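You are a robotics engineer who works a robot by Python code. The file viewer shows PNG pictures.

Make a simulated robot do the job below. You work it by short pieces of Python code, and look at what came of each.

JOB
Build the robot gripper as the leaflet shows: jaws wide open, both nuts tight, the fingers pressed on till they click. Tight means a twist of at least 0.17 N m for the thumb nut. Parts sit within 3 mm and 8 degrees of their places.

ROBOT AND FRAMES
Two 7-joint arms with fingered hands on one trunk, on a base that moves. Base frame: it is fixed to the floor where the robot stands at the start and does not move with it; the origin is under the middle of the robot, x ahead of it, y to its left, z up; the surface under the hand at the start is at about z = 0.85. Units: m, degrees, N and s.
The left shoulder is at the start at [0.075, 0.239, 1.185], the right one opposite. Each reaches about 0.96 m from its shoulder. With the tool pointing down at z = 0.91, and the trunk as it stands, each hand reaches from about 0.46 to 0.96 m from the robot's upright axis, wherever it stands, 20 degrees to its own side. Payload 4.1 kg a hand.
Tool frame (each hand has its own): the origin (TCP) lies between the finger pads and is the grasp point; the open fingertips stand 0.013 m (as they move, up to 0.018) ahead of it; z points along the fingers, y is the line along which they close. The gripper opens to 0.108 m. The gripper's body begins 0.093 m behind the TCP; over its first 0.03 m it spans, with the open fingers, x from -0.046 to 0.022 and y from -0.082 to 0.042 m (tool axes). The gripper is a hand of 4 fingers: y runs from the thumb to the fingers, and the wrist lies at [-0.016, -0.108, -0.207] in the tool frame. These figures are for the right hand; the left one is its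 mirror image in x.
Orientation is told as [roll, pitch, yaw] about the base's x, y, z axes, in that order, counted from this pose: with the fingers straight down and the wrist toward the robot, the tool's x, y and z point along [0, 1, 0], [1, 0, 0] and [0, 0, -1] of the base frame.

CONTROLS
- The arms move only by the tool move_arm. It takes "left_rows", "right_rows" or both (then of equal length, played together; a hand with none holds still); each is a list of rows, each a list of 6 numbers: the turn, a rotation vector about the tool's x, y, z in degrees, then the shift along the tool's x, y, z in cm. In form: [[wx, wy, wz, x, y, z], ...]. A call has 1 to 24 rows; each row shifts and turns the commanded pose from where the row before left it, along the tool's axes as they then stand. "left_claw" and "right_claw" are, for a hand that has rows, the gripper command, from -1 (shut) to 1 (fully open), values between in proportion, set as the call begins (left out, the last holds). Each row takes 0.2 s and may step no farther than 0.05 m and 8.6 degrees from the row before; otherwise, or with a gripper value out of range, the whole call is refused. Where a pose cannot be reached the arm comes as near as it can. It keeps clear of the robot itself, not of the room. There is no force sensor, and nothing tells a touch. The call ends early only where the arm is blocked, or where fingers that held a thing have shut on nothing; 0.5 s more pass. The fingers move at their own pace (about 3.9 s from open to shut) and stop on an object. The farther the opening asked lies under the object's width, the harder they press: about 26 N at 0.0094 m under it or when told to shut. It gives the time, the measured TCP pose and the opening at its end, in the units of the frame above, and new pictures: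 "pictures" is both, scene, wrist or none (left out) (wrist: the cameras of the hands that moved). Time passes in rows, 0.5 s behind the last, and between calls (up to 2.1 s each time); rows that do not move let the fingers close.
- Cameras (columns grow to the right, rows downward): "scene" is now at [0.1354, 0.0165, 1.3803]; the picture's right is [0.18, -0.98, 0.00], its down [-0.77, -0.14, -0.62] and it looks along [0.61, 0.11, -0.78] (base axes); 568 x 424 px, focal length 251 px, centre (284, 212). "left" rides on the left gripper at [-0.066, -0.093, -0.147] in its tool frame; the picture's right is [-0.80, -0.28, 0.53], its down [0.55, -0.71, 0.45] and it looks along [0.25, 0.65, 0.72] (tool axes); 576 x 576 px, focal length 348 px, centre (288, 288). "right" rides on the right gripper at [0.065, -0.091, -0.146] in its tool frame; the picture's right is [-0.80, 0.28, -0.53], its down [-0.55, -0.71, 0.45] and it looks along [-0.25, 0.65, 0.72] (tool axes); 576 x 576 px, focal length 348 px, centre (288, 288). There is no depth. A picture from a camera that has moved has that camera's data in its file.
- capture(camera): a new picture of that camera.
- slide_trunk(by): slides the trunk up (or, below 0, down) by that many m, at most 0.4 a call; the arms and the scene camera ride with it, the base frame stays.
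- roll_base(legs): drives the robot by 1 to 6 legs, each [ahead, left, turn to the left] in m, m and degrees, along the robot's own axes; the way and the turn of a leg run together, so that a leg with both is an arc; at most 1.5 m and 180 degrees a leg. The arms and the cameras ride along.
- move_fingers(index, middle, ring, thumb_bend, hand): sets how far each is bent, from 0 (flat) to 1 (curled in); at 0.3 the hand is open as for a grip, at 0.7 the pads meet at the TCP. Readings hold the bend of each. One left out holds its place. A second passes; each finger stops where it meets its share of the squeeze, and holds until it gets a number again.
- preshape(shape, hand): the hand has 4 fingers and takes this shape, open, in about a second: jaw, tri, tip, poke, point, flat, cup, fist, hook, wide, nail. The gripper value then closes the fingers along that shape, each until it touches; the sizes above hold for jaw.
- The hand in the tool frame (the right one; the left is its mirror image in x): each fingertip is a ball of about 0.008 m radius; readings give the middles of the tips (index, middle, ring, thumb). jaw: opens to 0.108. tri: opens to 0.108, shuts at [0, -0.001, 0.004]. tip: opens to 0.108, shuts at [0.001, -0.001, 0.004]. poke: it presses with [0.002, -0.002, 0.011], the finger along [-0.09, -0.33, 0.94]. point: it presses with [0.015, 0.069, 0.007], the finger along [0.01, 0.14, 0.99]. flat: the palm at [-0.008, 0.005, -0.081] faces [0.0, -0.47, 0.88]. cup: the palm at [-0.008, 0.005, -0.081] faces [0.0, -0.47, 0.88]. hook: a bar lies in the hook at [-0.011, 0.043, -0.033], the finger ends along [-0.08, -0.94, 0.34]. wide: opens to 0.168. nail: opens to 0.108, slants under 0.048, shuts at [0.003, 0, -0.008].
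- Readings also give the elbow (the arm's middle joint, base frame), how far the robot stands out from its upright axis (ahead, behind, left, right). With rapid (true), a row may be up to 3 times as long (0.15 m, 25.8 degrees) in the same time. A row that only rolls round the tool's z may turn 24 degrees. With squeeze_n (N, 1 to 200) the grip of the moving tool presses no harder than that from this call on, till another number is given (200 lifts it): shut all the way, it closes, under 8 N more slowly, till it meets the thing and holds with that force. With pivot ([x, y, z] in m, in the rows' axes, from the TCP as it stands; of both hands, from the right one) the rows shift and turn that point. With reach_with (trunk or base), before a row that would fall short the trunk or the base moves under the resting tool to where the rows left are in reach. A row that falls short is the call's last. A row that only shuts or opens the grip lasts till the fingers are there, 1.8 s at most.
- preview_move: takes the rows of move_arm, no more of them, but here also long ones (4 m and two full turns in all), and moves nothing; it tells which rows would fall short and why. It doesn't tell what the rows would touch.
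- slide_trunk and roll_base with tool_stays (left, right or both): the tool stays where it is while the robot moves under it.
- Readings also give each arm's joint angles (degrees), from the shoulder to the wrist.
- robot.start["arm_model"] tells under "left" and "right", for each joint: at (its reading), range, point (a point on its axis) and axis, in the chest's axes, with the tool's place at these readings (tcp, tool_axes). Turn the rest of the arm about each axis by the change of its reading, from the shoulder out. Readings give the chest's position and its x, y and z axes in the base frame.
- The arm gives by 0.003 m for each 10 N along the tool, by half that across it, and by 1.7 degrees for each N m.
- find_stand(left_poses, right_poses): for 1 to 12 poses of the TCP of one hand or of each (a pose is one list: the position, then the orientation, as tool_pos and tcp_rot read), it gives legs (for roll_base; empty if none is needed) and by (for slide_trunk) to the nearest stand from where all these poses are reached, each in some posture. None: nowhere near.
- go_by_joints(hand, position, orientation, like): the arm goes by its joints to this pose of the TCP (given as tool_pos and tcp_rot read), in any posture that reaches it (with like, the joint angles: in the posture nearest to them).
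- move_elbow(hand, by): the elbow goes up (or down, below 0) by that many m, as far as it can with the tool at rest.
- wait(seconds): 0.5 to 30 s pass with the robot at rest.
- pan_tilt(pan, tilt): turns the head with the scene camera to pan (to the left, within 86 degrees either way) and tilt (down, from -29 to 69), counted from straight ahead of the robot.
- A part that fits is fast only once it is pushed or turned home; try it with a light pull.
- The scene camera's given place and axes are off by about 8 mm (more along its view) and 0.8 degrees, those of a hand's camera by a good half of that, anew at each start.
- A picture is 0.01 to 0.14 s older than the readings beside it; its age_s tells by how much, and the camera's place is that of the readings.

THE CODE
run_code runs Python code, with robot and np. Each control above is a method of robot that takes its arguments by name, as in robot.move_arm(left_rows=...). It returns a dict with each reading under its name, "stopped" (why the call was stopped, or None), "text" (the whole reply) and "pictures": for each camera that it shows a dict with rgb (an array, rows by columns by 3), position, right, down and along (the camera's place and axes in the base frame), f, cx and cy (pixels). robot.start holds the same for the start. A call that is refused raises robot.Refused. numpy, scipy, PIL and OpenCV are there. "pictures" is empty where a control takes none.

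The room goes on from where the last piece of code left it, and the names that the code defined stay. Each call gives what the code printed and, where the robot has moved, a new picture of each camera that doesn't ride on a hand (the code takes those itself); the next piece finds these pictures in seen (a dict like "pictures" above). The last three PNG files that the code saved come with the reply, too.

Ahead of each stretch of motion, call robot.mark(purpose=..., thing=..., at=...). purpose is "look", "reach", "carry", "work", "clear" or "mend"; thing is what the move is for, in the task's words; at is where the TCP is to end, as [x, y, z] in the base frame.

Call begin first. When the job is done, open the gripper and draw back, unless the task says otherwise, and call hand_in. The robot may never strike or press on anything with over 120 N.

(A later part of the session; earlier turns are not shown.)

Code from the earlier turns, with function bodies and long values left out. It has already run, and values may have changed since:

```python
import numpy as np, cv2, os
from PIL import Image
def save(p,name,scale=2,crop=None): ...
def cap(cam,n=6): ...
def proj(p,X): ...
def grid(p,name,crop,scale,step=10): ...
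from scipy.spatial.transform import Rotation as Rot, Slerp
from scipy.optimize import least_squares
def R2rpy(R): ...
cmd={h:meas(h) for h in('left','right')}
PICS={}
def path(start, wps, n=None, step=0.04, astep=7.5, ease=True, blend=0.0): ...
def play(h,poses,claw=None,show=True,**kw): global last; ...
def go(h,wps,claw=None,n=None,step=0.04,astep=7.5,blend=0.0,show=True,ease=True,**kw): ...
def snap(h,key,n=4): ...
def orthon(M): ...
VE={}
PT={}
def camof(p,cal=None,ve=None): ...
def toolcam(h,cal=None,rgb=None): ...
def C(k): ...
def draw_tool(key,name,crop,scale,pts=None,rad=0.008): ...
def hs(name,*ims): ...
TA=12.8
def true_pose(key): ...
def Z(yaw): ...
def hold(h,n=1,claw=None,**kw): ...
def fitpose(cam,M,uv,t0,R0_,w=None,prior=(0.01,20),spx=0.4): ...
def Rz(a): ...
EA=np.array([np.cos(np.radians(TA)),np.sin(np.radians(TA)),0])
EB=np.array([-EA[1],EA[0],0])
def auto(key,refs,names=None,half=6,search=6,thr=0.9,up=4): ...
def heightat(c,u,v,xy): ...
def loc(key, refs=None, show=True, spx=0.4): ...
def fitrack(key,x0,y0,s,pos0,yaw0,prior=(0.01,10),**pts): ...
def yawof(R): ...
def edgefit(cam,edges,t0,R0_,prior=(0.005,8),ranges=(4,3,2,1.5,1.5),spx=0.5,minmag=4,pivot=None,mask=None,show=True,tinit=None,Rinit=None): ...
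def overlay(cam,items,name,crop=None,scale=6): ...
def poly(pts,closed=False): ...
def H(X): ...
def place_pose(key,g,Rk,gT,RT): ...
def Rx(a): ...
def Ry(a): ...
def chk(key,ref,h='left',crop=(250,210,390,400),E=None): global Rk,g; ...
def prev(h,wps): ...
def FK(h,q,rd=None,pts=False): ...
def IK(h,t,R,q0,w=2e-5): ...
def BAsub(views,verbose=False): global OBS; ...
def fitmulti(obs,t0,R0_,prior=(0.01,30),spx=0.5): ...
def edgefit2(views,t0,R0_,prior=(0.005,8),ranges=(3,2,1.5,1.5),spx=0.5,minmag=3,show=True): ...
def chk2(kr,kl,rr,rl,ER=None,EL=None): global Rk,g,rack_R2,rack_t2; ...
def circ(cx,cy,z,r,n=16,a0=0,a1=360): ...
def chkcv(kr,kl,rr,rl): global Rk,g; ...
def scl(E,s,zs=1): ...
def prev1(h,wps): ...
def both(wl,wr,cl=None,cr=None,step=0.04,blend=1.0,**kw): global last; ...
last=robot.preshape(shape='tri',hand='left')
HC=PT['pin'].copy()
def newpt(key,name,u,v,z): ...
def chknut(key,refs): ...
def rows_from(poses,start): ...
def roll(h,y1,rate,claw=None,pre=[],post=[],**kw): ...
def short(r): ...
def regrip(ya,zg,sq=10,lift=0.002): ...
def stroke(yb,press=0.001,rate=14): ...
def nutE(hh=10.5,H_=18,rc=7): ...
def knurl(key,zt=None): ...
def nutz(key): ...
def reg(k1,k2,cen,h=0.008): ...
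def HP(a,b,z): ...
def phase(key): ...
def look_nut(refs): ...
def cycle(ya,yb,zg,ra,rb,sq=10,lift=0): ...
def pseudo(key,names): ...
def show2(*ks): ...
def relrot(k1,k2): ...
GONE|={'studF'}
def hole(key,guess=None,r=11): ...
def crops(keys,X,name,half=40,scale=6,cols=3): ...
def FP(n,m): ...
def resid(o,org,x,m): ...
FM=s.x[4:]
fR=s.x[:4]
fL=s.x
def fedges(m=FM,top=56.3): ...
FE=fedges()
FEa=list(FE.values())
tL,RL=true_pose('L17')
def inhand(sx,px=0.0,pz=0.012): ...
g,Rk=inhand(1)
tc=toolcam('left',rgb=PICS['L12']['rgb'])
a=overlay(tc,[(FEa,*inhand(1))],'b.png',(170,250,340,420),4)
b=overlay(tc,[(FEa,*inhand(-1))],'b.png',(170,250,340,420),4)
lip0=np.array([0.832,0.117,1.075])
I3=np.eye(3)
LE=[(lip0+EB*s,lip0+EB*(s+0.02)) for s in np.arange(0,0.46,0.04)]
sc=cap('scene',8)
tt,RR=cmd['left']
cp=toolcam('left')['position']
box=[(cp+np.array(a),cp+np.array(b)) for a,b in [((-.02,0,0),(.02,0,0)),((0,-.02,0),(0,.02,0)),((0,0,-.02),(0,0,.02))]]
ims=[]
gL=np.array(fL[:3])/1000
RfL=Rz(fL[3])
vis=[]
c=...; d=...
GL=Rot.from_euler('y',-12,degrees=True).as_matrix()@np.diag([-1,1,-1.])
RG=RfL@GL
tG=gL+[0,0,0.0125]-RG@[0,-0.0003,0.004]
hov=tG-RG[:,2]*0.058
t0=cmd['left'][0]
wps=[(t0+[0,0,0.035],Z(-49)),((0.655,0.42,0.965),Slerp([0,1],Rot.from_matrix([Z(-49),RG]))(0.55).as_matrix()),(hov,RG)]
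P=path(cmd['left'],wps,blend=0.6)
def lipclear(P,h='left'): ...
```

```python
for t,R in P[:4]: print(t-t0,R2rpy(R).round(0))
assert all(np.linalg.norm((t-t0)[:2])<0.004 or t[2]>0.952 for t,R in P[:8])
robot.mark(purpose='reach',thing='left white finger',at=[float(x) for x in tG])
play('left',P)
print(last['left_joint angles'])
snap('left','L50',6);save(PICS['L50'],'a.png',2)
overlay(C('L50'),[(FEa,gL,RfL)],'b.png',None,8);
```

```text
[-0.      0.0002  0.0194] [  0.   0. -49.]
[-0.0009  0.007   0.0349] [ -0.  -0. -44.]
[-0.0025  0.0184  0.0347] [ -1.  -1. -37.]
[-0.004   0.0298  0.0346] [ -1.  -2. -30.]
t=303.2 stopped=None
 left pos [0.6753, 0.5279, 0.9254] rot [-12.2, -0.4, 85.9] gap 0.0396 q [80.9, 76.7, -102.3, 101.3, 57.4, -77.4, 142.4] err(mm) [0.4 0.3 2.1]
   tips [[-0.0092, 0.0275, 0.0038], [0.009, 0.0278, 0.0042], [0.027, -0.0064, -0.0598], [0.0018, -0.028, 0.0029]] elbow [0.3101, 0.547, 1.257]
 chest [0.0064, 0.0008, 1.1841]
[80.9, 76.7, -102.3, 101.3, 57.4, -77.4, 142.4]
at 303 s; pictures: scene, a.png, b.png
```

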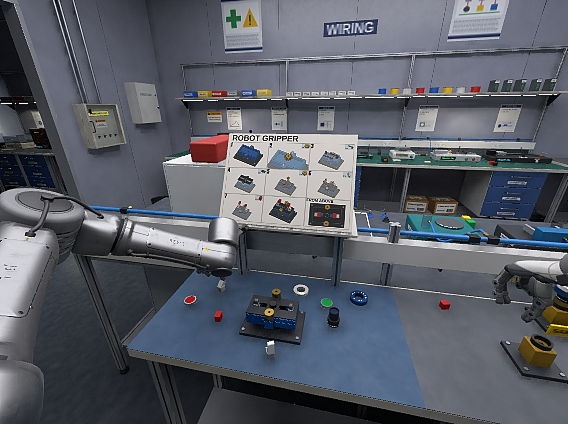

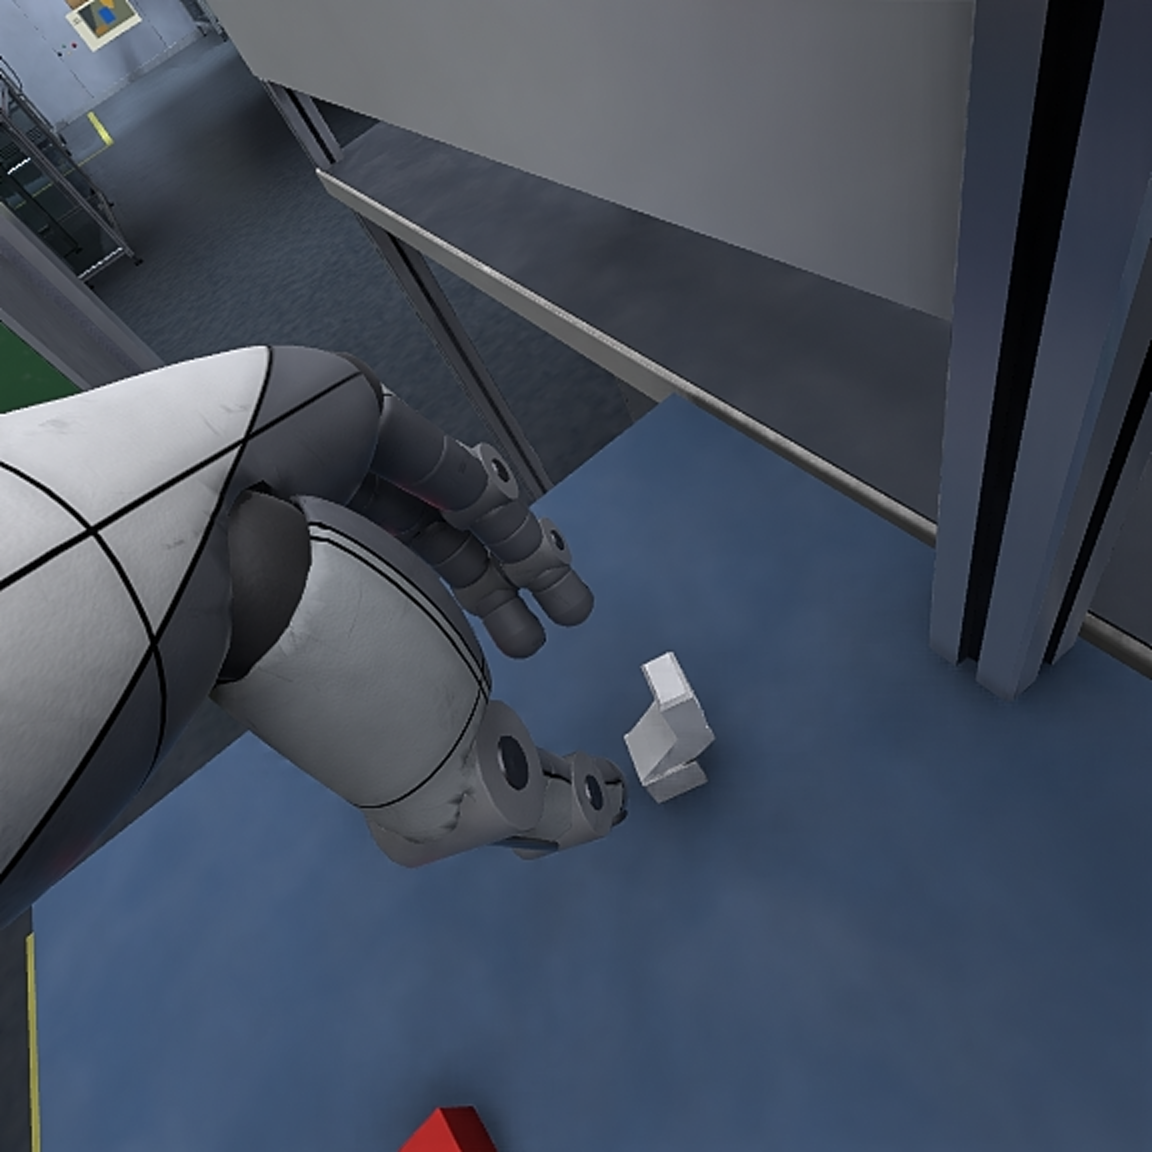

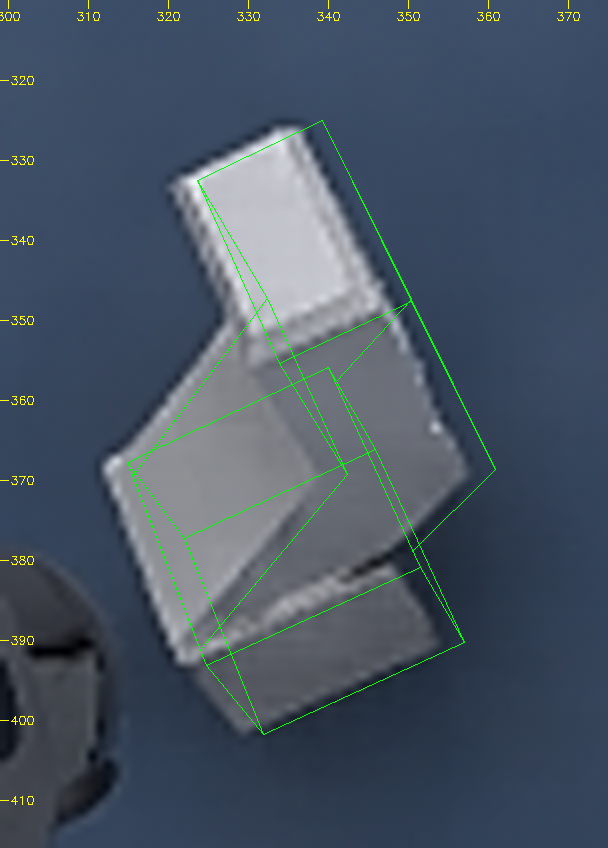

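```python
c=C('L50')
px=lambda x,y:(299+x/8,310+y/8)
names={'bt+':(102,464),'bt-':(181,665),'bb-':(244,734),'fb-':(442,641),'fk-':(470,471),'fc-':(388,302),'bc-':(250,364),'bc+':(168,185),'fc+':(296,124)}
M=[FP(n,FM) for n in names];uv=[px(*v) for v in names.values()]
g1,R1=fitpose(c,M,uv,gL,RfL,prior=((0.004,0.001,0.001),(0.3,0.3,10)))
Ev=[FE[k] for k in ['bt','bbbt-','fbbb-','ftfb-','btft-','fu-','fc','top+','top-','bu+','bs+','fs-']]
g2,R2=edgefit(c,Ev,gL,RfL,prior=((0.004,0.001,0.001),(0.3,0.3,10)),ranges=(1.5,1.5,1.2),tinit=g1,Rinit=R1)
overlay(c,[(Ev,g2,R2)],'b.png',None,8)
t,R=loc('L50')
print(last['left_tool_pos'],last['robot x, y, heading'] if 'robot x, y, heading' in last else '')
print(robot.start['arm_model']['left'])
```

```text
fit t [0.686  0.5272 0.8504] eul [ 0.1 -0.  -3.8] sd [0.1 0.3 0.7] [0.2 0.2 0.4] res [ 0.2 -0.   0.3  0.2 -0.4  0.1 -0.1  0.1  0.  -0.2 -0.6  0.1  0.3  0.2  0.3 -0.3 -0.1 -0.2]
edgefit [0.6858 0.5269 0.851 ] [ 0.19  0.23 -4.  ] sd [0.12 0.24 0.56] [0.15 0.16 0.35] n 134 137 med 0.11 dpivot [-1.9  0.6  0.8]
L50 pose [0.6737 0.5286 0.9251] [-12.25  -0.36  85.8 ] minus cmd [-1.2  1.   1.8] n 0 max 0.0
[0.6753, 0.5279, 0.9254] [-0.0016, 0.0006, 0.2]
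{'at': [12.23, 96.43, 21.72, 125.28, 91.05, -84.71, 40.95], 'range': [[-66.0, 170.0], [-23.0, 147.0], [-147.0, 147.0], [2.0, 144.0], [-164.0, 164.0], [-115.0, 115.0], [-172.0, 172.0]], 'point': [[0.0661, 0.1642, 0.0007], [0.0707, 0.2377, 0.0013], [0.0752, 0.3517, 0.0148], [0.1118, 0.6145, 0.0636], [0.197, 0.5693, 0.1169], [0.3779, 0.472, 0.2286], [0.4112, 0.472, 0.1849]], 'axis': [[0.001, -0.955, -0.2967], [0.9766, -0.0629, 0.2056], [-0.0392, -0.9923, -0.1173], [0.5577, 0.0757, -0.8266], [-0.6542, 0.6529, -0.3817], [-0.5209, -0.7549, -0.3984], [-0.6063, -0.0014, 0.7953]], 'slides': [False, False, False, False, False, False, False], 'tcp': [0.4873, 0.4561, 0.0222], 'tool_axes': [[-0.0003, 1.0, 0.0015], [1.0, 0.0003, 0.0056], [0.0056, 0.0015, -1.0]]}
at 303 s; pictures: b.png
```

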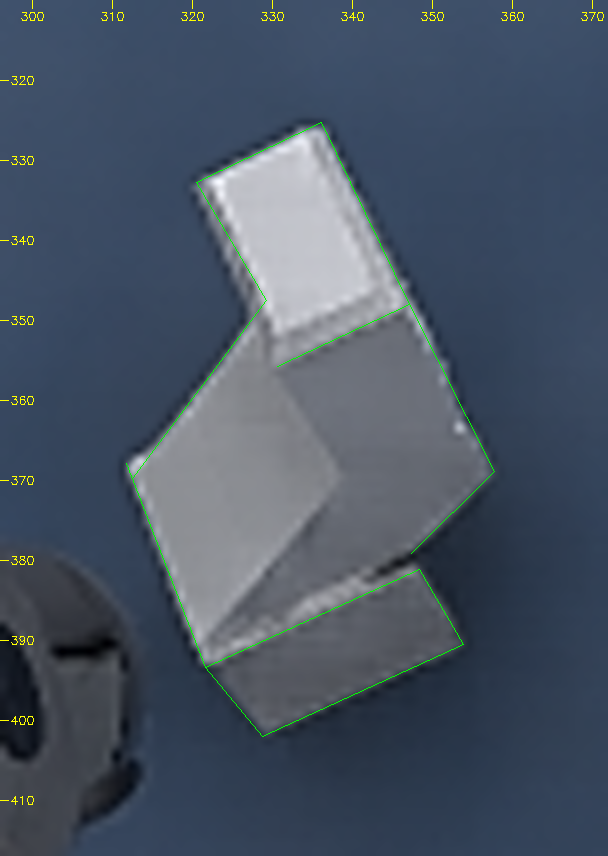

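```python
gv=np.array([0.6858,0.5269,0.8507])
d=gv+[0,0,0.0120]-RG@[0,-0.0003,0.004]-t
tG=cmd['left'][0]+d;print(d,tG)
robot.mark(purpose='reach',thing='left white finger',at=[float(x) for x in tG])
go('left',[(tG,RG)],claw=2*0.031/0.108-1,step=0.015)
snap('left','L51',6);t,R=loc('L51')
a=overlay(C('L51'),[(FEa,gv,RfL)],'a.png',(230,260,350,410),7)
draw_tool('L51','b.png',(230,260,350,410),7)
```

```text
[ 0.0113 -0.0013 -0.0585] [0.6862 0.5263 0.8648]
t=304.7 stopped=None
 left pos [0.6867, 0.5267, 0.8669] rot [-12.1, -0.5, 85.8] gap 0.0293 q [75.2, 71.7, -102.3, 95.7, 54.0, -73.6, 144.7] err(mm) [0.5 0.4 2.1]
   tips [[-0.0095, 0.0235, 0.0045], [0.009, 0.0229, 0.0043], [0.027, -0.0064, -0.0598], [0.0011, -0.0237, 0.0029]] elbow [0.3277, 0.5352, 1.2222]
 chest [0.0064, 0.0007, 1.1841]
L51 pose [0.6867 0.5268 0.8664] [-12.19  -0.39  85.64] minus cmd [0.5 0.5 1.6] n 0 max 0.0
at 305 s; pictures: scene, a.png, b.png
```

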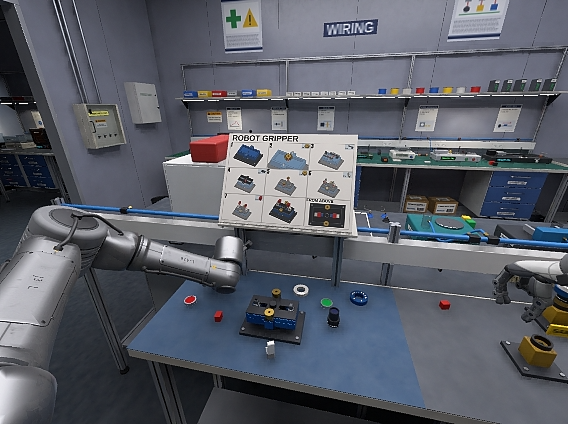

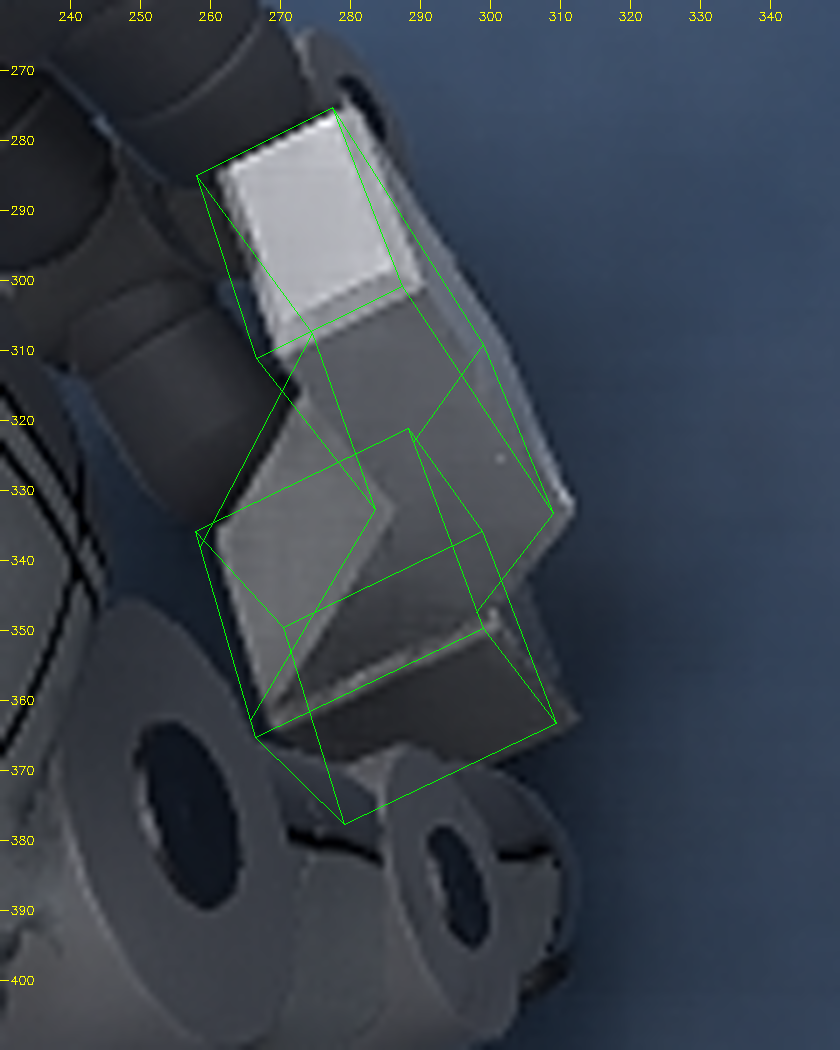

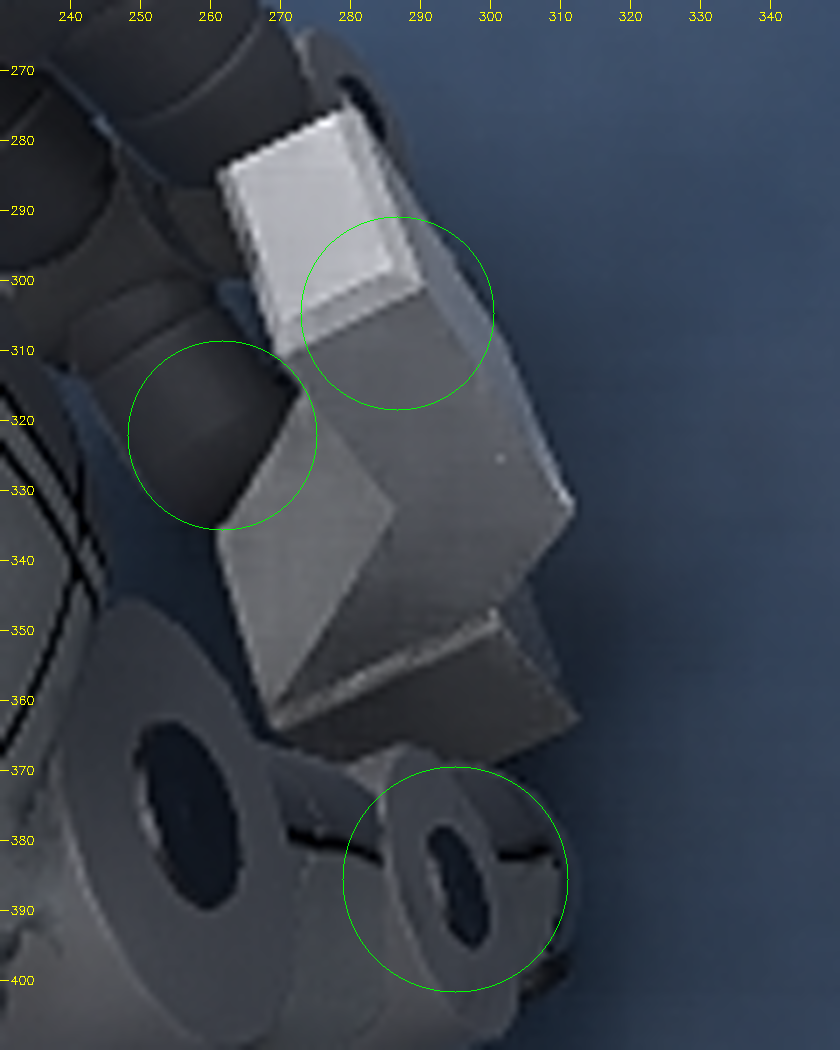

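```python
c=C('L51')
Ev=[FE[k] for k in ['bt','btft-','fb','fk','fu+','top+','bc','bs+','fs-','bk','bs-']]
g3,R3=edgefit(c,Ev,gv+[0.0014,0,0],RfL,prior=((0.002,0.001,0.001),(0.3,0.3,1)),ranges=(2,1.5,1.2))
overlay(c,[(Ev,g3,R3)],'b.png',None,8)
tips=np.array(last['left_fingertips'])
print((((t+tips@R.T)-g3)@R3*1000).round(1))
```

```text
edgefit [0.6873 0.5258 0.8515] [ 0.27 -0.15 -4.55] sd [0.07 0.18 0.27] [0.21 0.1  0.24] n 164 190 med 0.15 dpivot [ 0.1 -1.1  0.8]
[[  9.4  24.5  12.6]
 [ -8.7  23.8   8.9]
 [-39.6  -5.7  67.8]
 [ -1.1 -22.7  11.8]]
at 305 s; pictures: b.png
```

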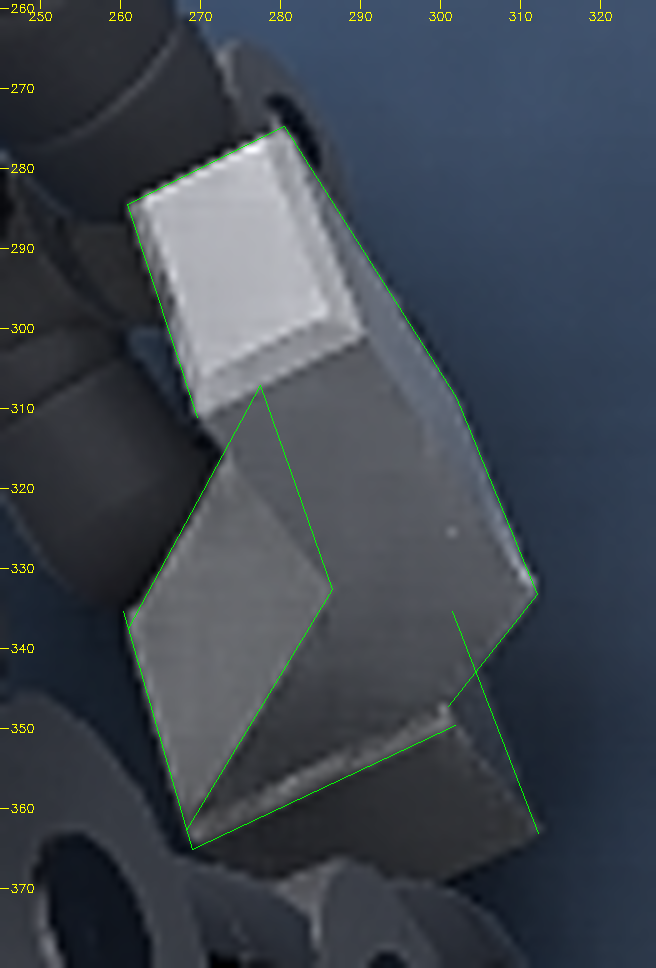

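```python
tG=tG+[-0.0003,-0.0004,0.001]
play('left',[(tG,RG)]*3,claw=-1,squeeze_n=14)
snap('left','L52',6);t,R=loc('L52');c=C('L52')
EH=[FE[k] for k in ['bt','btft-','fk','fu+','top+','bc','fs-','bs-','top-','ftfb-','fu-']]
a,b=FE['bs+'];EH.append((a,a+(b-a)*0.7))
a,b=FE['fb'];EH.append((a+(b-a)*0.4,b))
g4,R4=edgefit(c,EH,g3,R3,prior=((0.002,0.002,0.001),(3,3,3)),ranges=(3,2,1.5,1.2))
overlay(c,[(EH,g4,R4)],'b.png',(230,260,350,410),7)
tips=np.array(last['left_fingertips'])
print((((t+tips@R.T)-g4)@R4*1000).round(1))
```

```text
t=305.8 stopped=None
 left pos [0.6859, 0.5266, 0.8677] rot [-12.2, -0.5, 85.8] gap 0.0126 q [75.3, 71.9, -102.3, 95.9, 54.0, -73.7, 144.8] err(mm) [0.  0.7 1.9]
   tips [[-0.0095, 0.0124, 0.0052], [0.0087, 0.0154, 0.0039], [0.027, -0.0064, -0.0598], [-0.0005, -0.0175, 0.0042]] elbow [0.3293, 0.5356, 1.2216]
 chest [0.0063, 0.0007, 1.1841]
L52 pose [0.6858 0.5271 0.8676] [-12.12  -0.38  85.67] minus cmd [-0.1  1.3  1.8] n 0 max 0.0
edgefit [0.6872 0.5226 0.8514] [-2.85 -0.05 -6.89] sd [0.08 0.24 0.35] [0.19 0.11 0.26] n 159 205 med 0.26 dpivot [-0.1 -3.3 -0.1]
[[  7.9  16.6  14.1]
 [-10.3  18.9  11.7]
 [-40.5  -7.6  68.8]
 [  0.2 -13.6  11.5]]
at 306 s; pictures: scene, b.png
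```

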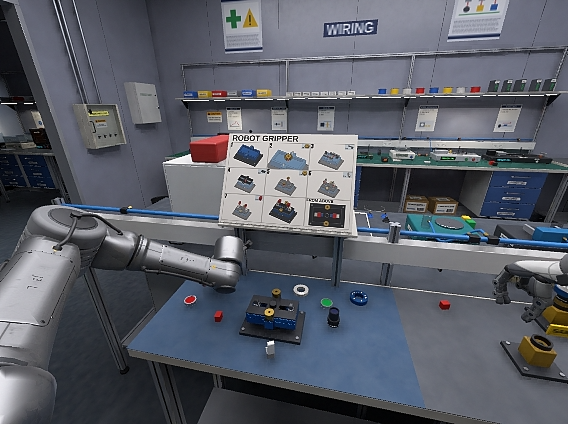

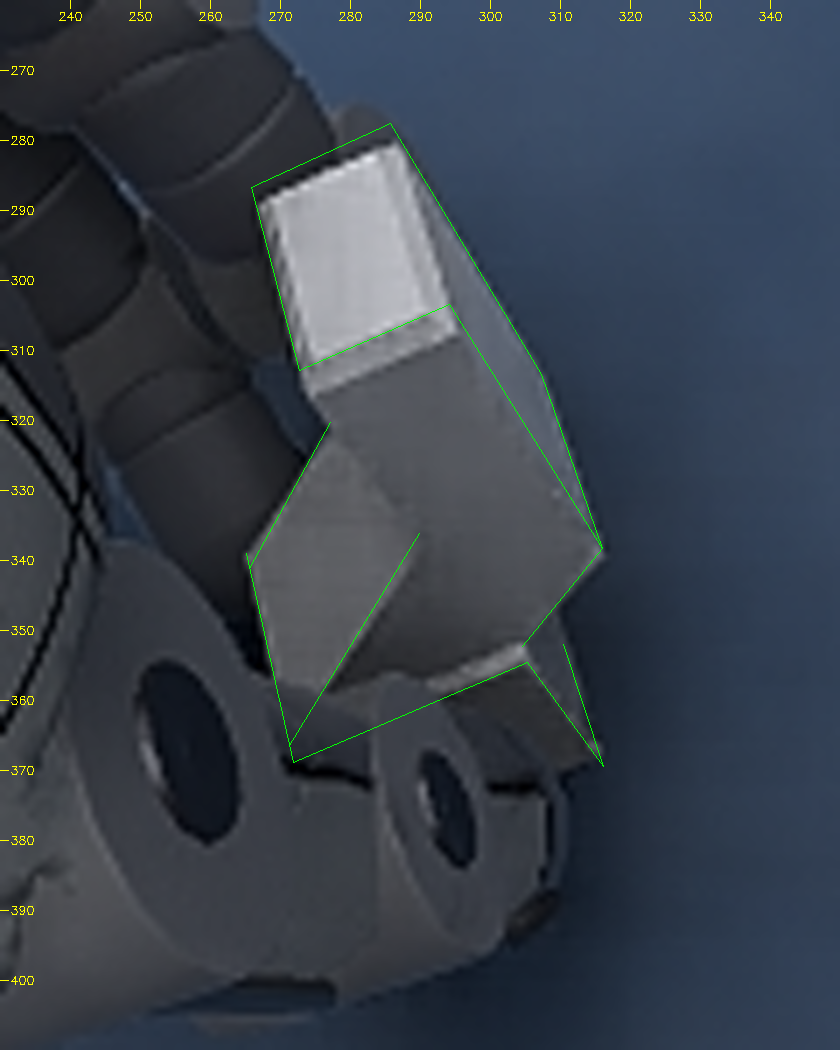

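```python
snap('left','L53',8);t,R=loc('L53');c=C('L53')
r=robot.capture(camera='left');print({k:v for k,v in r.items() if k!='pictures'})
grid(c,'a.png',(250,265,330,385),9)
```

```text
L53 pose [0.6858 0.5271 0.8676] [-12.12  -0.38  85.67] minus cmd [-0.1  1.3  1.8] n 0 max 0.0
{'stopped': None, 'text': 'taken', 'taken': ''}
at 306 s; pictures: a.png
```

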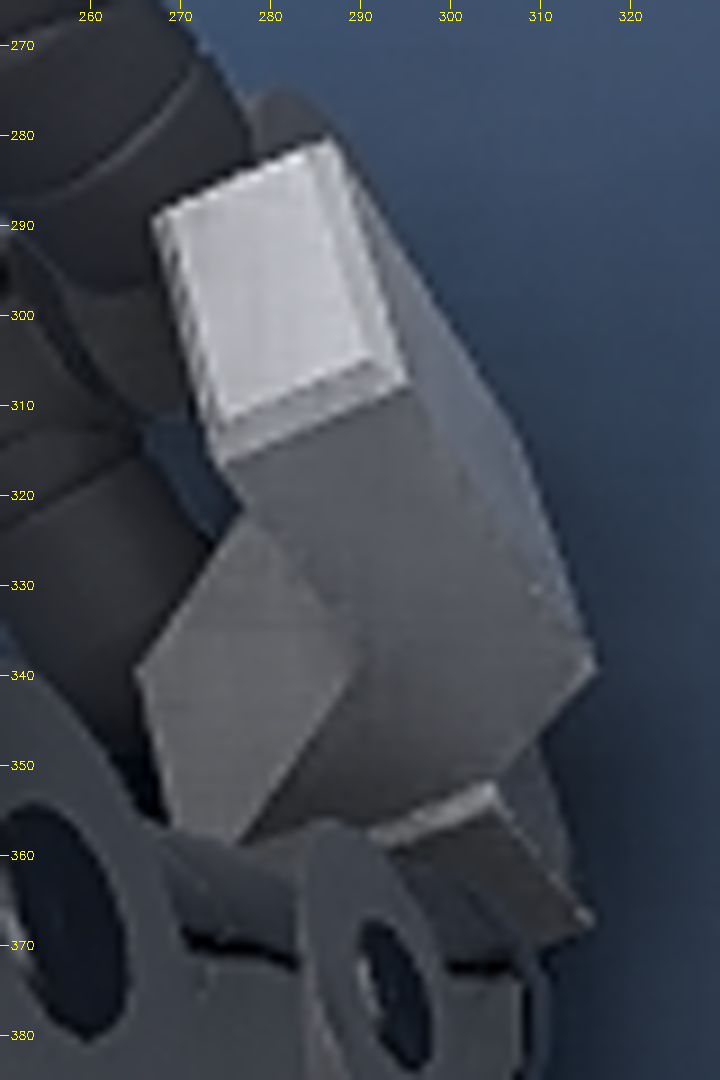

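```python
px=lambda x,y:(250+x/9,265+y/9)
names={'fb-':(596,922),'fk-':(598,667),'fc-':(412,384),'bc-':(222,468),'bc+':(151,222),'fc+':(335,138),'ft-':(500,802),'fk+':(520,440)}
M=[FP(n,FM) for n in names];uv=[px(*v) for v in names.values()]
g4,R4=fitpose(c,M,uv,g3,R3,prior=((0.004,0.004,0.001),(5,5,10)))
EH=[FE[k] for k in ['fk','fu+','top+','bc','fs-','top-','ftfb-']]
def part(k,s0,s1): a,b=FE[k];return (a+(b-a)*s0,a+(b-a)*s1)
EH+=[part('bs+',0,0.7),part('bt',0,0.55),part('btft-',0.65,1),part('bs-',0.35,1)]
g4,R4=edgefit(c,EH,g3,R3,prior=((0.004,0.004,0.001),(5,5,10)),ranges=(1.2,1.2,1.0),tinit=g4,Rinit=R4)
overlay(c,[(EH,g4,R4)],'b.png',(250,265,330,385),9)
print((((t+tips@R.T)-g4)@R4*1000).round(1))
```

```text
fit t [0.6875 0.5246 0.8502] eul [ 0.4 -0.2 -7.4] sd [0.2 0.4 0.6] [0.3 0.2 0.5] res [-0.2  0.1  0.2 -0.1  0.1  0.1 -0.2  0.1  0.2 -0.3 -0.3  0.1  0.3  0.4 -0.1 -0.5]
edgefit [0.6873 0.5239 0.8514] [ 0.3   0.06 -7.73] sd [0.09 0.23 0.31] [0.17 0.12 0.28] n 134 138 med 0.11 dpivot [-0.  -2.  -0.1]
[[  7.7  16.1  13.2]
 [-10.5  18.   10.6]
 [-40.5  -5.7  69. ]
 [  0.4 -14.3  12.2]]
at 306 s; pictures: b.png
```

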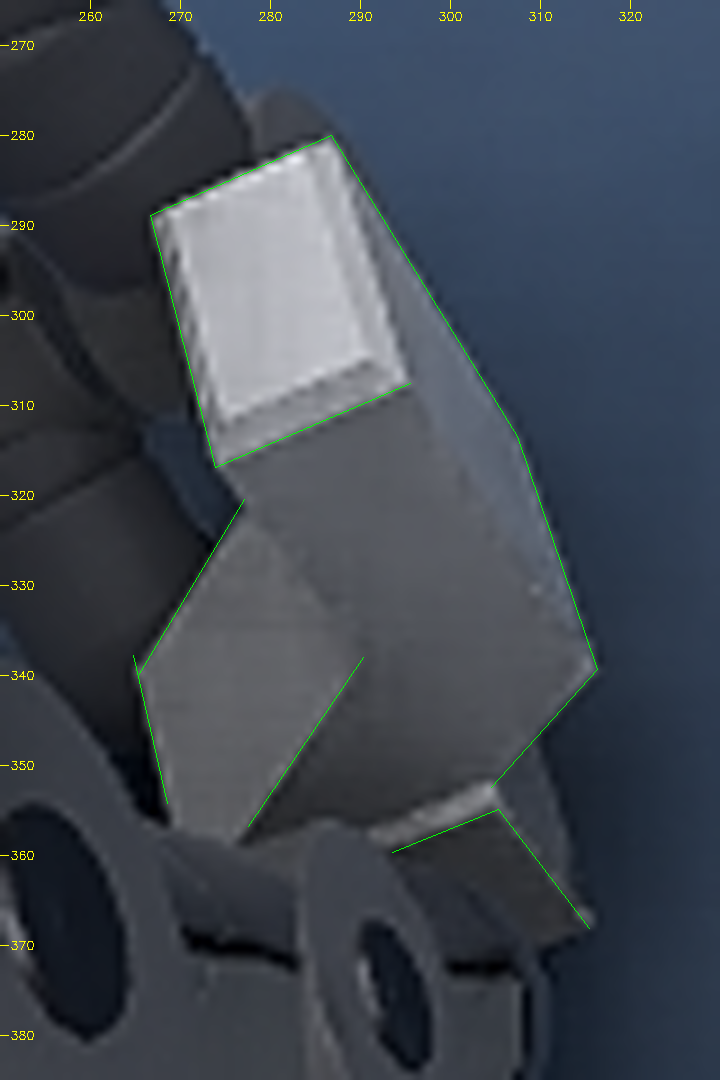

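```python
RT=Rz(TA-90);gT=HP(0.4,48.2,0.938)
tp,Rp=place_pose('L53',g4,R4,gT,RT);print(tp,R2rpy(Rp))
t0=cmd['left'][0];sl=Slerp([0,1],Rot.from_matrix([RG,Rp]))
wps=[(t0+[-0.004,0,0.025],RG),((0.65,0.46,0.95),sl(0.4).as_matrix()),(tp+[0.002,0.01,0.012],sl(0.95).as_matrix()),(tp,Rp)]
P=[(t0+[0,0,0.004],RG)]+path((t0+[0,0,0.004],RG),wps,step=0.025,blend=1.0)
print(len(P),lipclear(P))
assert lipclear(P).min()>0.02
robot.mark(purpose='carry',thing='left white finger',at=[float(x) for x in tp-[0,0,0.021]])
play('left',P)
GONE|={'pL'}
snap('left','L54',8);t,R=loc('L54',['L28','L10','N141','N101']);c=C('L54')
save(c,'a.png',2)
t53,R53=true_pose('L53');gi=R53.T@(g4-t53);Ri=R53.T@R4
g5,R5=edgefit(c,EH,t+R@gi,R@Ri,prior=((0.002,0.002,0.001),(5,5,5)),ranges=(2,1.5,1.2,1.0))
print(H(g5))
PEG=poly([(-5,-5,0),(5,-5,0),(5,5,0),(-5,5,0)],True)+poly([(-5,-5,-14),(5,-5,-14),(5,5,-14),(-5,5,-14)],True)
overlay(c,[(EH,g5,R5),(PEG,HP(0.4,48.2,0.930),Rz(TA))],'b.png',(250,265,350,400),8);
```

```text
[0.6231 0.3473 0.9543] [-12.1571  -0.0809  16.1961]
13 [0.03  0.031 0.048 0.07  0.075 0.076 0.079 0.083 0.087 0.092 0.097 0.103 0.106]
t=308.9 stopped=None
 left pos [0.6244, 0.348, 0.956] rot [-12.1, -0.6, 16.0] gap 0.0114 q [81.1, 87.3, -101.8, 125.1, 40.1, -45.7, 101.9] err(mm) [1.3 0.7 1.7]
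   tips [[-0.0095, 0.0124, 0.0052], [0.0102, 0.014, 0.0033], [0.028, -0.004, -0.0708], [-0.0003, -0.016, 0.0028]] elbow [0.2512, 0.5752, 1.2765]
 chest [0.006, 0.0007, 1.1842]
L54 {'boltNR': (-2.2, 1.4, 0.95), 'washer': (-5.1, 2.0, 0.94), 'cFR': (-3.2, 1.0, 0.91), 'pR': (-3.5, 1.6, 0.97), 'padLa': (-1.0, 1.6, 0.98), 'padLb': (-1.0, 1.3, 0.99), 'padLc': (-1.2, 1.9, 0.96), 's8_17': (-2.6, 1.8, 0.98), 's-7_-58': (-2.2, 0.6, 0.92), 's8_-17': (-1.6, 0.7, 0.98)}
dropped ['washer']
L54 pose [0.6236 0.3472 0.9554] [-12.05  -0.58  15.9 ] minus cmd [ 0.4 -0.1  1.1] n 9 max 1.1
edgefit [0.6229 0.344  0.9388] [ -0.67  -0.75 -81.68] sd [0.21 0.13 0.32] [0.13 0.16 0.29] n 139 141 med 0.11 dpivot [ 1.8 -0.7 -0.3]
[ 2.5 47.  30.2]
at 309 s; pictures: scene, a.png, b.png
```

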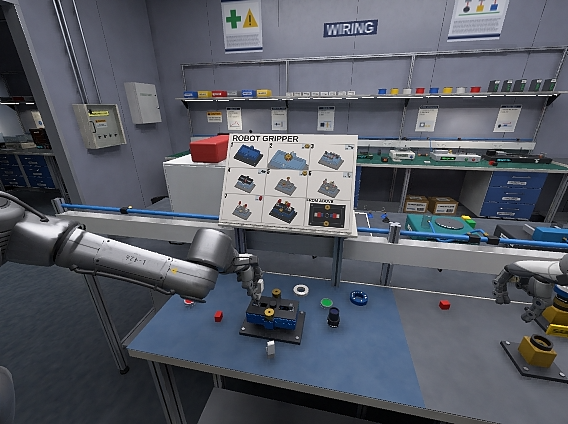

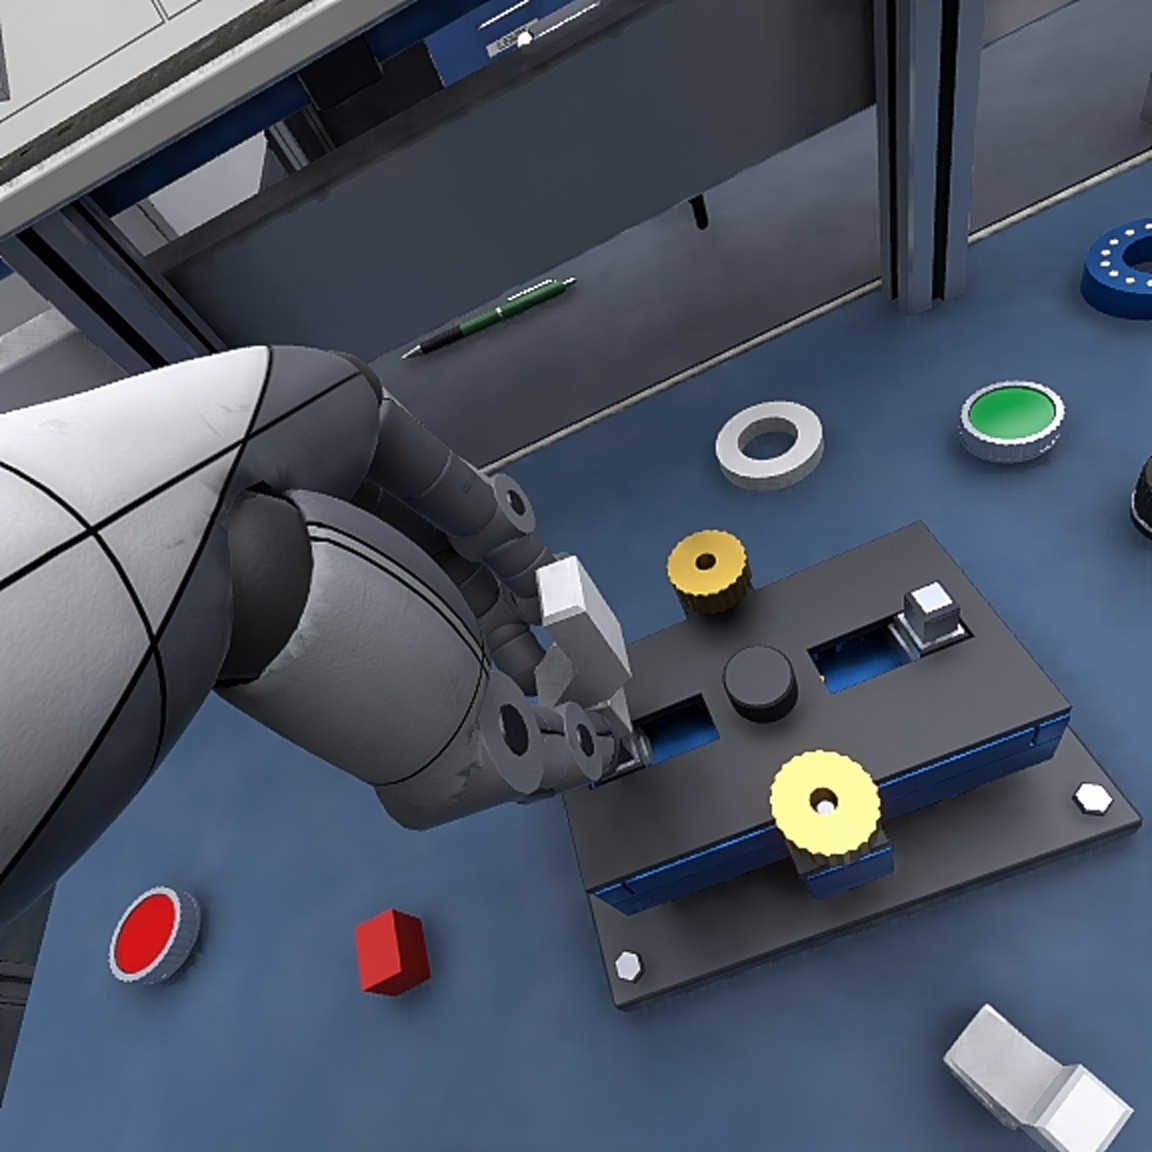

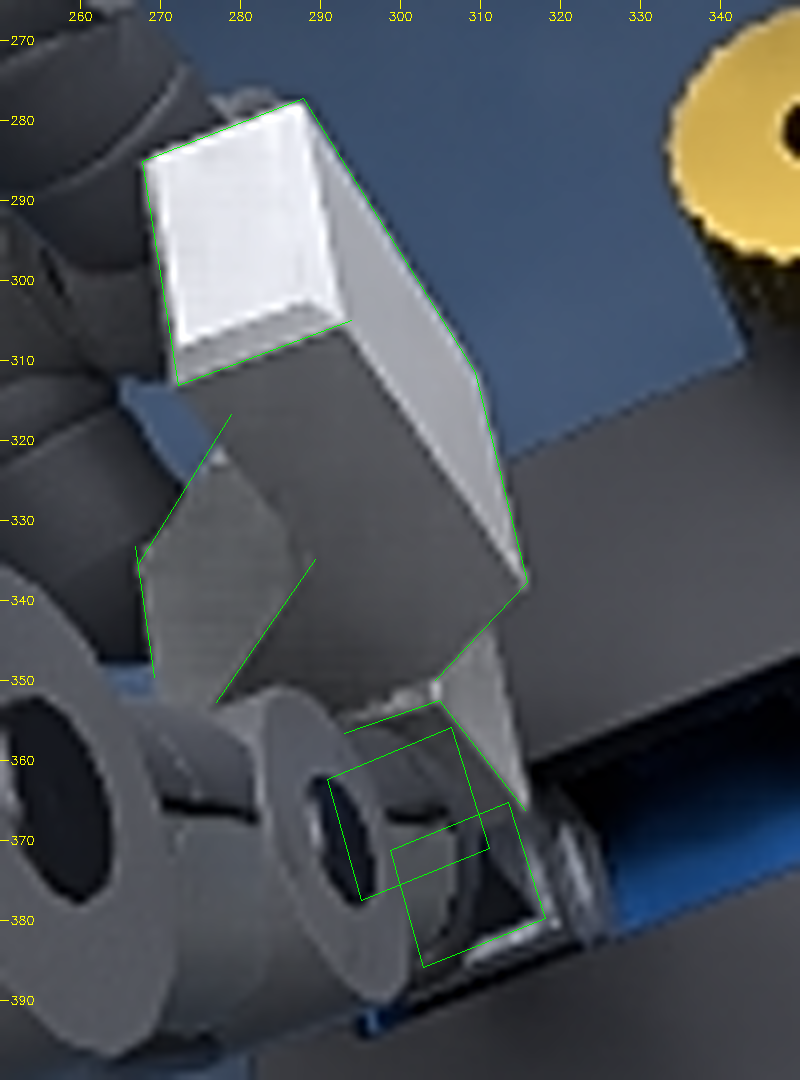

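```python
for k in ['cNR','cFR','cFL','cNL','s-7_-17','s8_-17','s-7_-58','s8_-58','s-7_17','s8_17','s-7_59','s8_59','pL','pR']: print(k,H(PT[k]))
def seg(a,b,s0=0,s1=1): a=PT[a]-HC;b=PT[b]-HC;return (a+(b-a)*s0,a+(b-a)*s1)
CE=[seg('cNR','cFR'),seg('cFR','cFL',0,0.38),seg('cFR','cFL',0.62,0.75),seg('cNL','cFL',0,0.38),seg('s-7_-17','s-7_-58',0.05,0.5),seg('s8_-17','s8_-58',0.05,0.55),seg('s-7_17','s8_17'),seg('s-7_17','s-7_59',0.1,0.5),seg('s8_17','s8_59',0,0.5),seg('s-7_-17','s8_-17')]
def locE(key,E,file=None,crop=None,scale=3):
    c=C(key);h,Rh=edgefit(c,E,HC,I3,prior=(0.001,0.15),ranges=(2,1.2,1.0),show=True)
    if file: overlay(c,[(E,h,Rh)],file,crop,scale)
    c=dict(c);c['position']=HC+Rh.T@(c['position']-h)
    for k in('right','down','along'): c[k]=Rh.T@c[k]
    X=np.array([HP(a,b,z) for a in(-40,40) for b in(-70,70) for z in(0.86,0.95)]);uv=proj(c,X)
    s=least_squares(lambda x:(proj(camof(PICS[key],None,x),X)-uv).ravel(),VE.get(key,np.zeros(6)),x_scale=0.001);VE[key]=s.x
    t,R=true_pose(key);print(key,'pose',t,R2rpy(R).round(2),'minus cmd',((t-PICS[key]['cmd'][0])*1000).round(1));return t,R
t,R=locE('L54',CE,'a.png',(270,240,560,480),4);c=C('L54')
g5,R5=edgefit(c,EH,g5,R5,prior=((0.002,0.002,0.001),(5,5,5)),ranges=(1.5,1.2,1.0));print(H(g5))
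SH=poly([(-7,-7,-14),(7,-7,-14),(7,7,-14),(-7,7,-14)],True)
a=overlay(c,[(PEG,HP(0.4,48.2,0.930),Rz(TA))],'b.png',(285,350,335,400),12)
b=overlay(c,[(PEG,HP(0.4,-50,0.930),Rz(TA))],'b.png',(440,283,490,333),12)
hs('b.png',a,b)
```

```text
cNR [-34.6 -67.6   5.4]
cFR [ 35.  -67.3   5.4]
cFL [35.4 67.8  5.4]
cNL [-33.6  67.8   5.4]
s-7_-17 [ -7.6 -17.    5.4]
s8_-17 [  8.3 -17.    5.4]
s-7_-58 [ -7.6 -58.8   5.4]
s8_-58 [  8.3 -58.8   5.4]
s-7_17 [-7.6 17.   5.4]
s8_17 [ 8.3 17.   5.4]
s-7_59 [-7.6 59.   5.4]
s8_59 [ 8.3 59.   5.4]
pL [ 0.2 48.1 22.4]
pR [  0.6 -50.2  22.4]
edgefit [0.6303 0.2983 0.9103] [-0.24 -0.36 -0.34] sd [0.08 0.04 0.12] [0.11 0.11 0.07] n 278 280 med 0.19 dpivot [-0.5  0.6  1.7]
L54 pose [0.6241 0.3464 0.954 ] [-11.72  -0.3   16.24] minus cmd [ 1.  -1.  -0.3]
edgefit [0.6226 0.3426 0.938 ] [ -1.23  -2.47 -83.06] sd [0.27 0.21 0.4 ] [0.24 0.26 0.71] n 68 140 med 0.12 dpivot [-0.2 -1.4 -0.8]
[ 2.  45.6 29.4]
at 309 s; pictures: a.png, b.png
```

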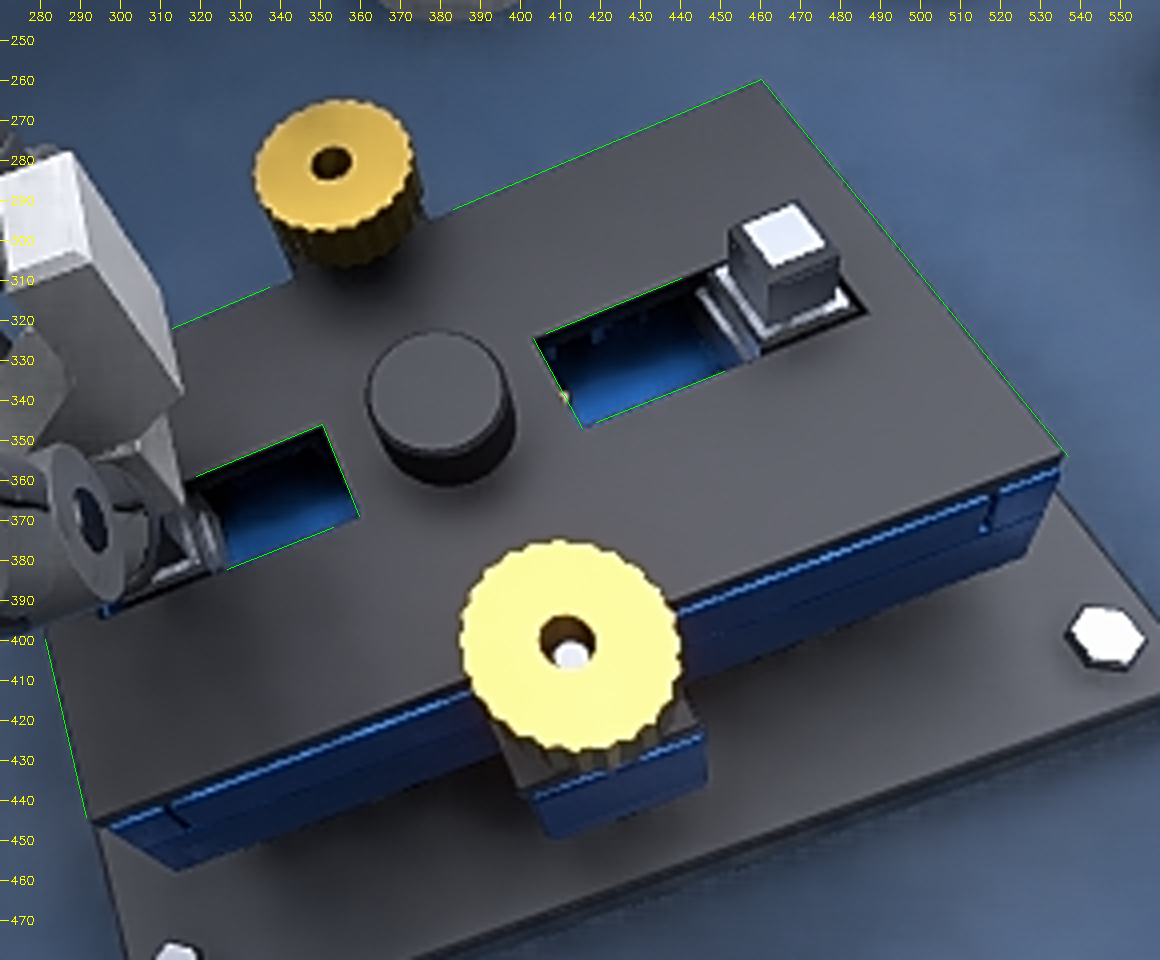

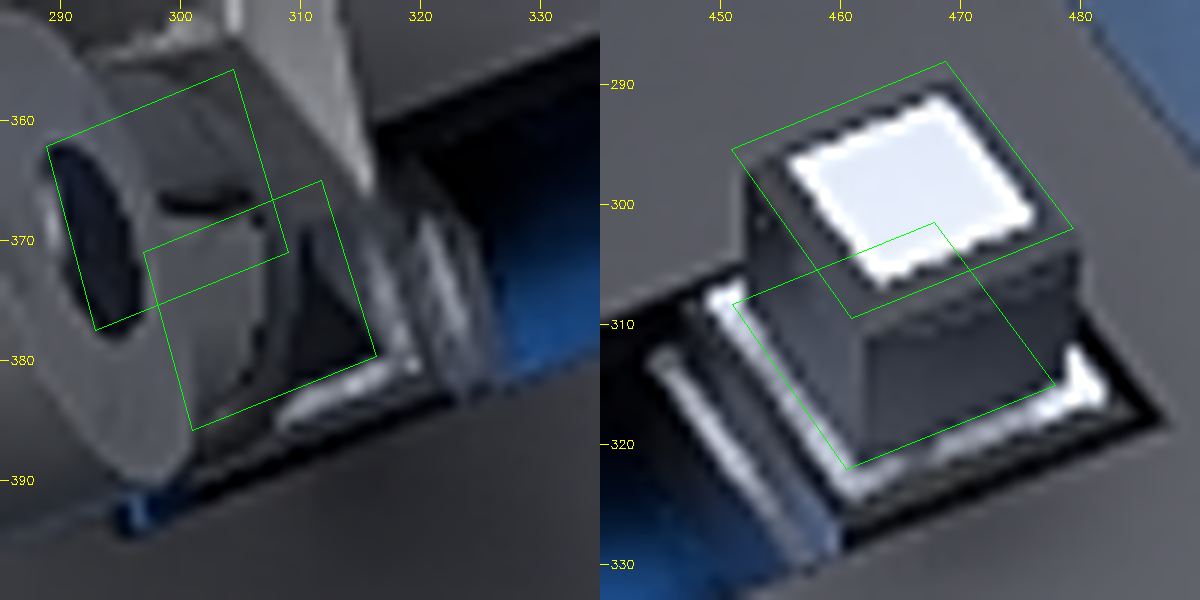

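```python
def inhandfit(key,E,gi,Ri,rg=(2,1.5,1.2,1.0),prior=((0.002,0.002,0.001),(5,5,5))):
    tc=toolcam(PICS[key]['hand'],rgb=PICS[key]['rgb'])
    g,Rr=edgefit(tc,E,gi,Ri,prior=prior,ranges=rg)
    t,R=true_pose(key);G=t+R@g;RR=R@Rr
    print('part',H(G)[:2],'z',G[2].round(4),'tilt to a,b',np.degrees([RR[:,2]@EA,RR[:,2]@EB]).round(1),'yaw',np.degrees(np.arctan2(RR[1,0],RR[0,0])).round(1))
    return g,Rr,G,RR
gi,Ri,g5,R5=inhandfit('L54',EH,gi,Ri)
tp,Rp=place_pose('L54',g5,R5,HP(0.4,48.1,0.933),RT)
t,R=true_pose('L54')
# keep the present offset between commanded and true pose
def tocmd(key,tp,Rp):
    t,R=true_pose(key);tc,Rc=PICS[key]['cmd'];return tc+(tp-t),Rp@R.T@Rc
tq,Rq=tocmd('L54',tp,Rp);print(tq-cmd['left'][0],R2rpy(Rq))
assert np.linalg.norm(tq-cmd['left'][0])<0.009
go('left',[(tq,Rq)],n=2)
snap('left','L55',8);loc('L55',['L54']);t,R=locE('L55',CE);c=C('L55')
gi,Ri,g5,R5=inhandfit('L55',EH,gi,Ri)
overlay(c,[(EH,g5,R5),(PEG,HP(0.4,48.1,0.930),Rz(TA))],'b.png',(250,265,350,400),8);
```

```text
edgefit [ 0.0006 -0.0017  0.0168] [ 177.15  -11.11 -172.28] sd [0.14 0.22 0.3 ] [0.18 0.13 0.28] n 139 141 med 0.11 dpivot [-1.1  1.5  0.5]
part [ 2.8 46.1] z 0.9374 tilt to a,b [1.  0.4] yaw -81.3
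[-0.0032  0.0013 -0.0043] [-11.8245  -1.1236  20.3364]
t=309.8 stopped=None
 left pos [0.6186, 0.3498, 0.9498] rot [-11.5, -1.7, 20.4] gap 0.0113 q [81.0, 86.7, -103.1, 126.4, 35.9, -49.8, 108.7] err(mm) [-1.3  1.2 -0.1]
   tips [[-0.0095, 0.0124, 0.0052], [0.0102, 0.014, 0.0033], [0.028, -0.004, -0.0708], [-0.0003, -0.016, 0.0028]] elbow [0.2517, 0.5762, 1.2738]
 chest [0.0059, 0.0007, 1.1848]
L55 {'boltNR': (-1.3, 2.0, 0.96), 'cFR': (-0.9, 1.2, 0.97), 'pR': (-1.3, 2.1, 0.97), 'padLa': (-1.4, 0.4, 0.99), 'padLb': (-1.3, 0.2, 1.0), 'padLc': (-1.3, 0.4, 0.99), 's8_17': (-1.8, 1.5, 0.99), 's-7_-58': (-1.2, 2.0, 0.99), 's8_-17': (-1.6, 1.7, 0.99)}
L55 pose [0.6198 0.3487 0.9508] [-11.57  -1.79  20.32] minus cmd [-0.1  0.   0.8] n 9 max 0.9
edgefit [0.63   0.2979 0.9105] [-0.1  -0.29 -0.15] sd [0.08 0.04 0.12] [0.11 0.1  0.07] n 247 288 med 0.11 dpivot [-0.9  0.2  1.9]
L55 pose [0.6207 0.3483 0.949 ] [-11.38  -1.55  20.46] minus cmd [ 0.8 -0.3 -0.9]
edgefit [ 0.0007 -0.0019  0.0167] [ 177.33  -12.49 -171.38] sd [0.13 0.22 0.3 ] [0.18 0.13 0.27] n 136 139 med 0.1 dpivot [ 0.1 -0.2 -0.1]
part [ 0.3 48.9] z 0.9325 tilt to a,b [-0.6 -1.5] yaw -77.9
at 310 s; pictures: scene, b.png
```

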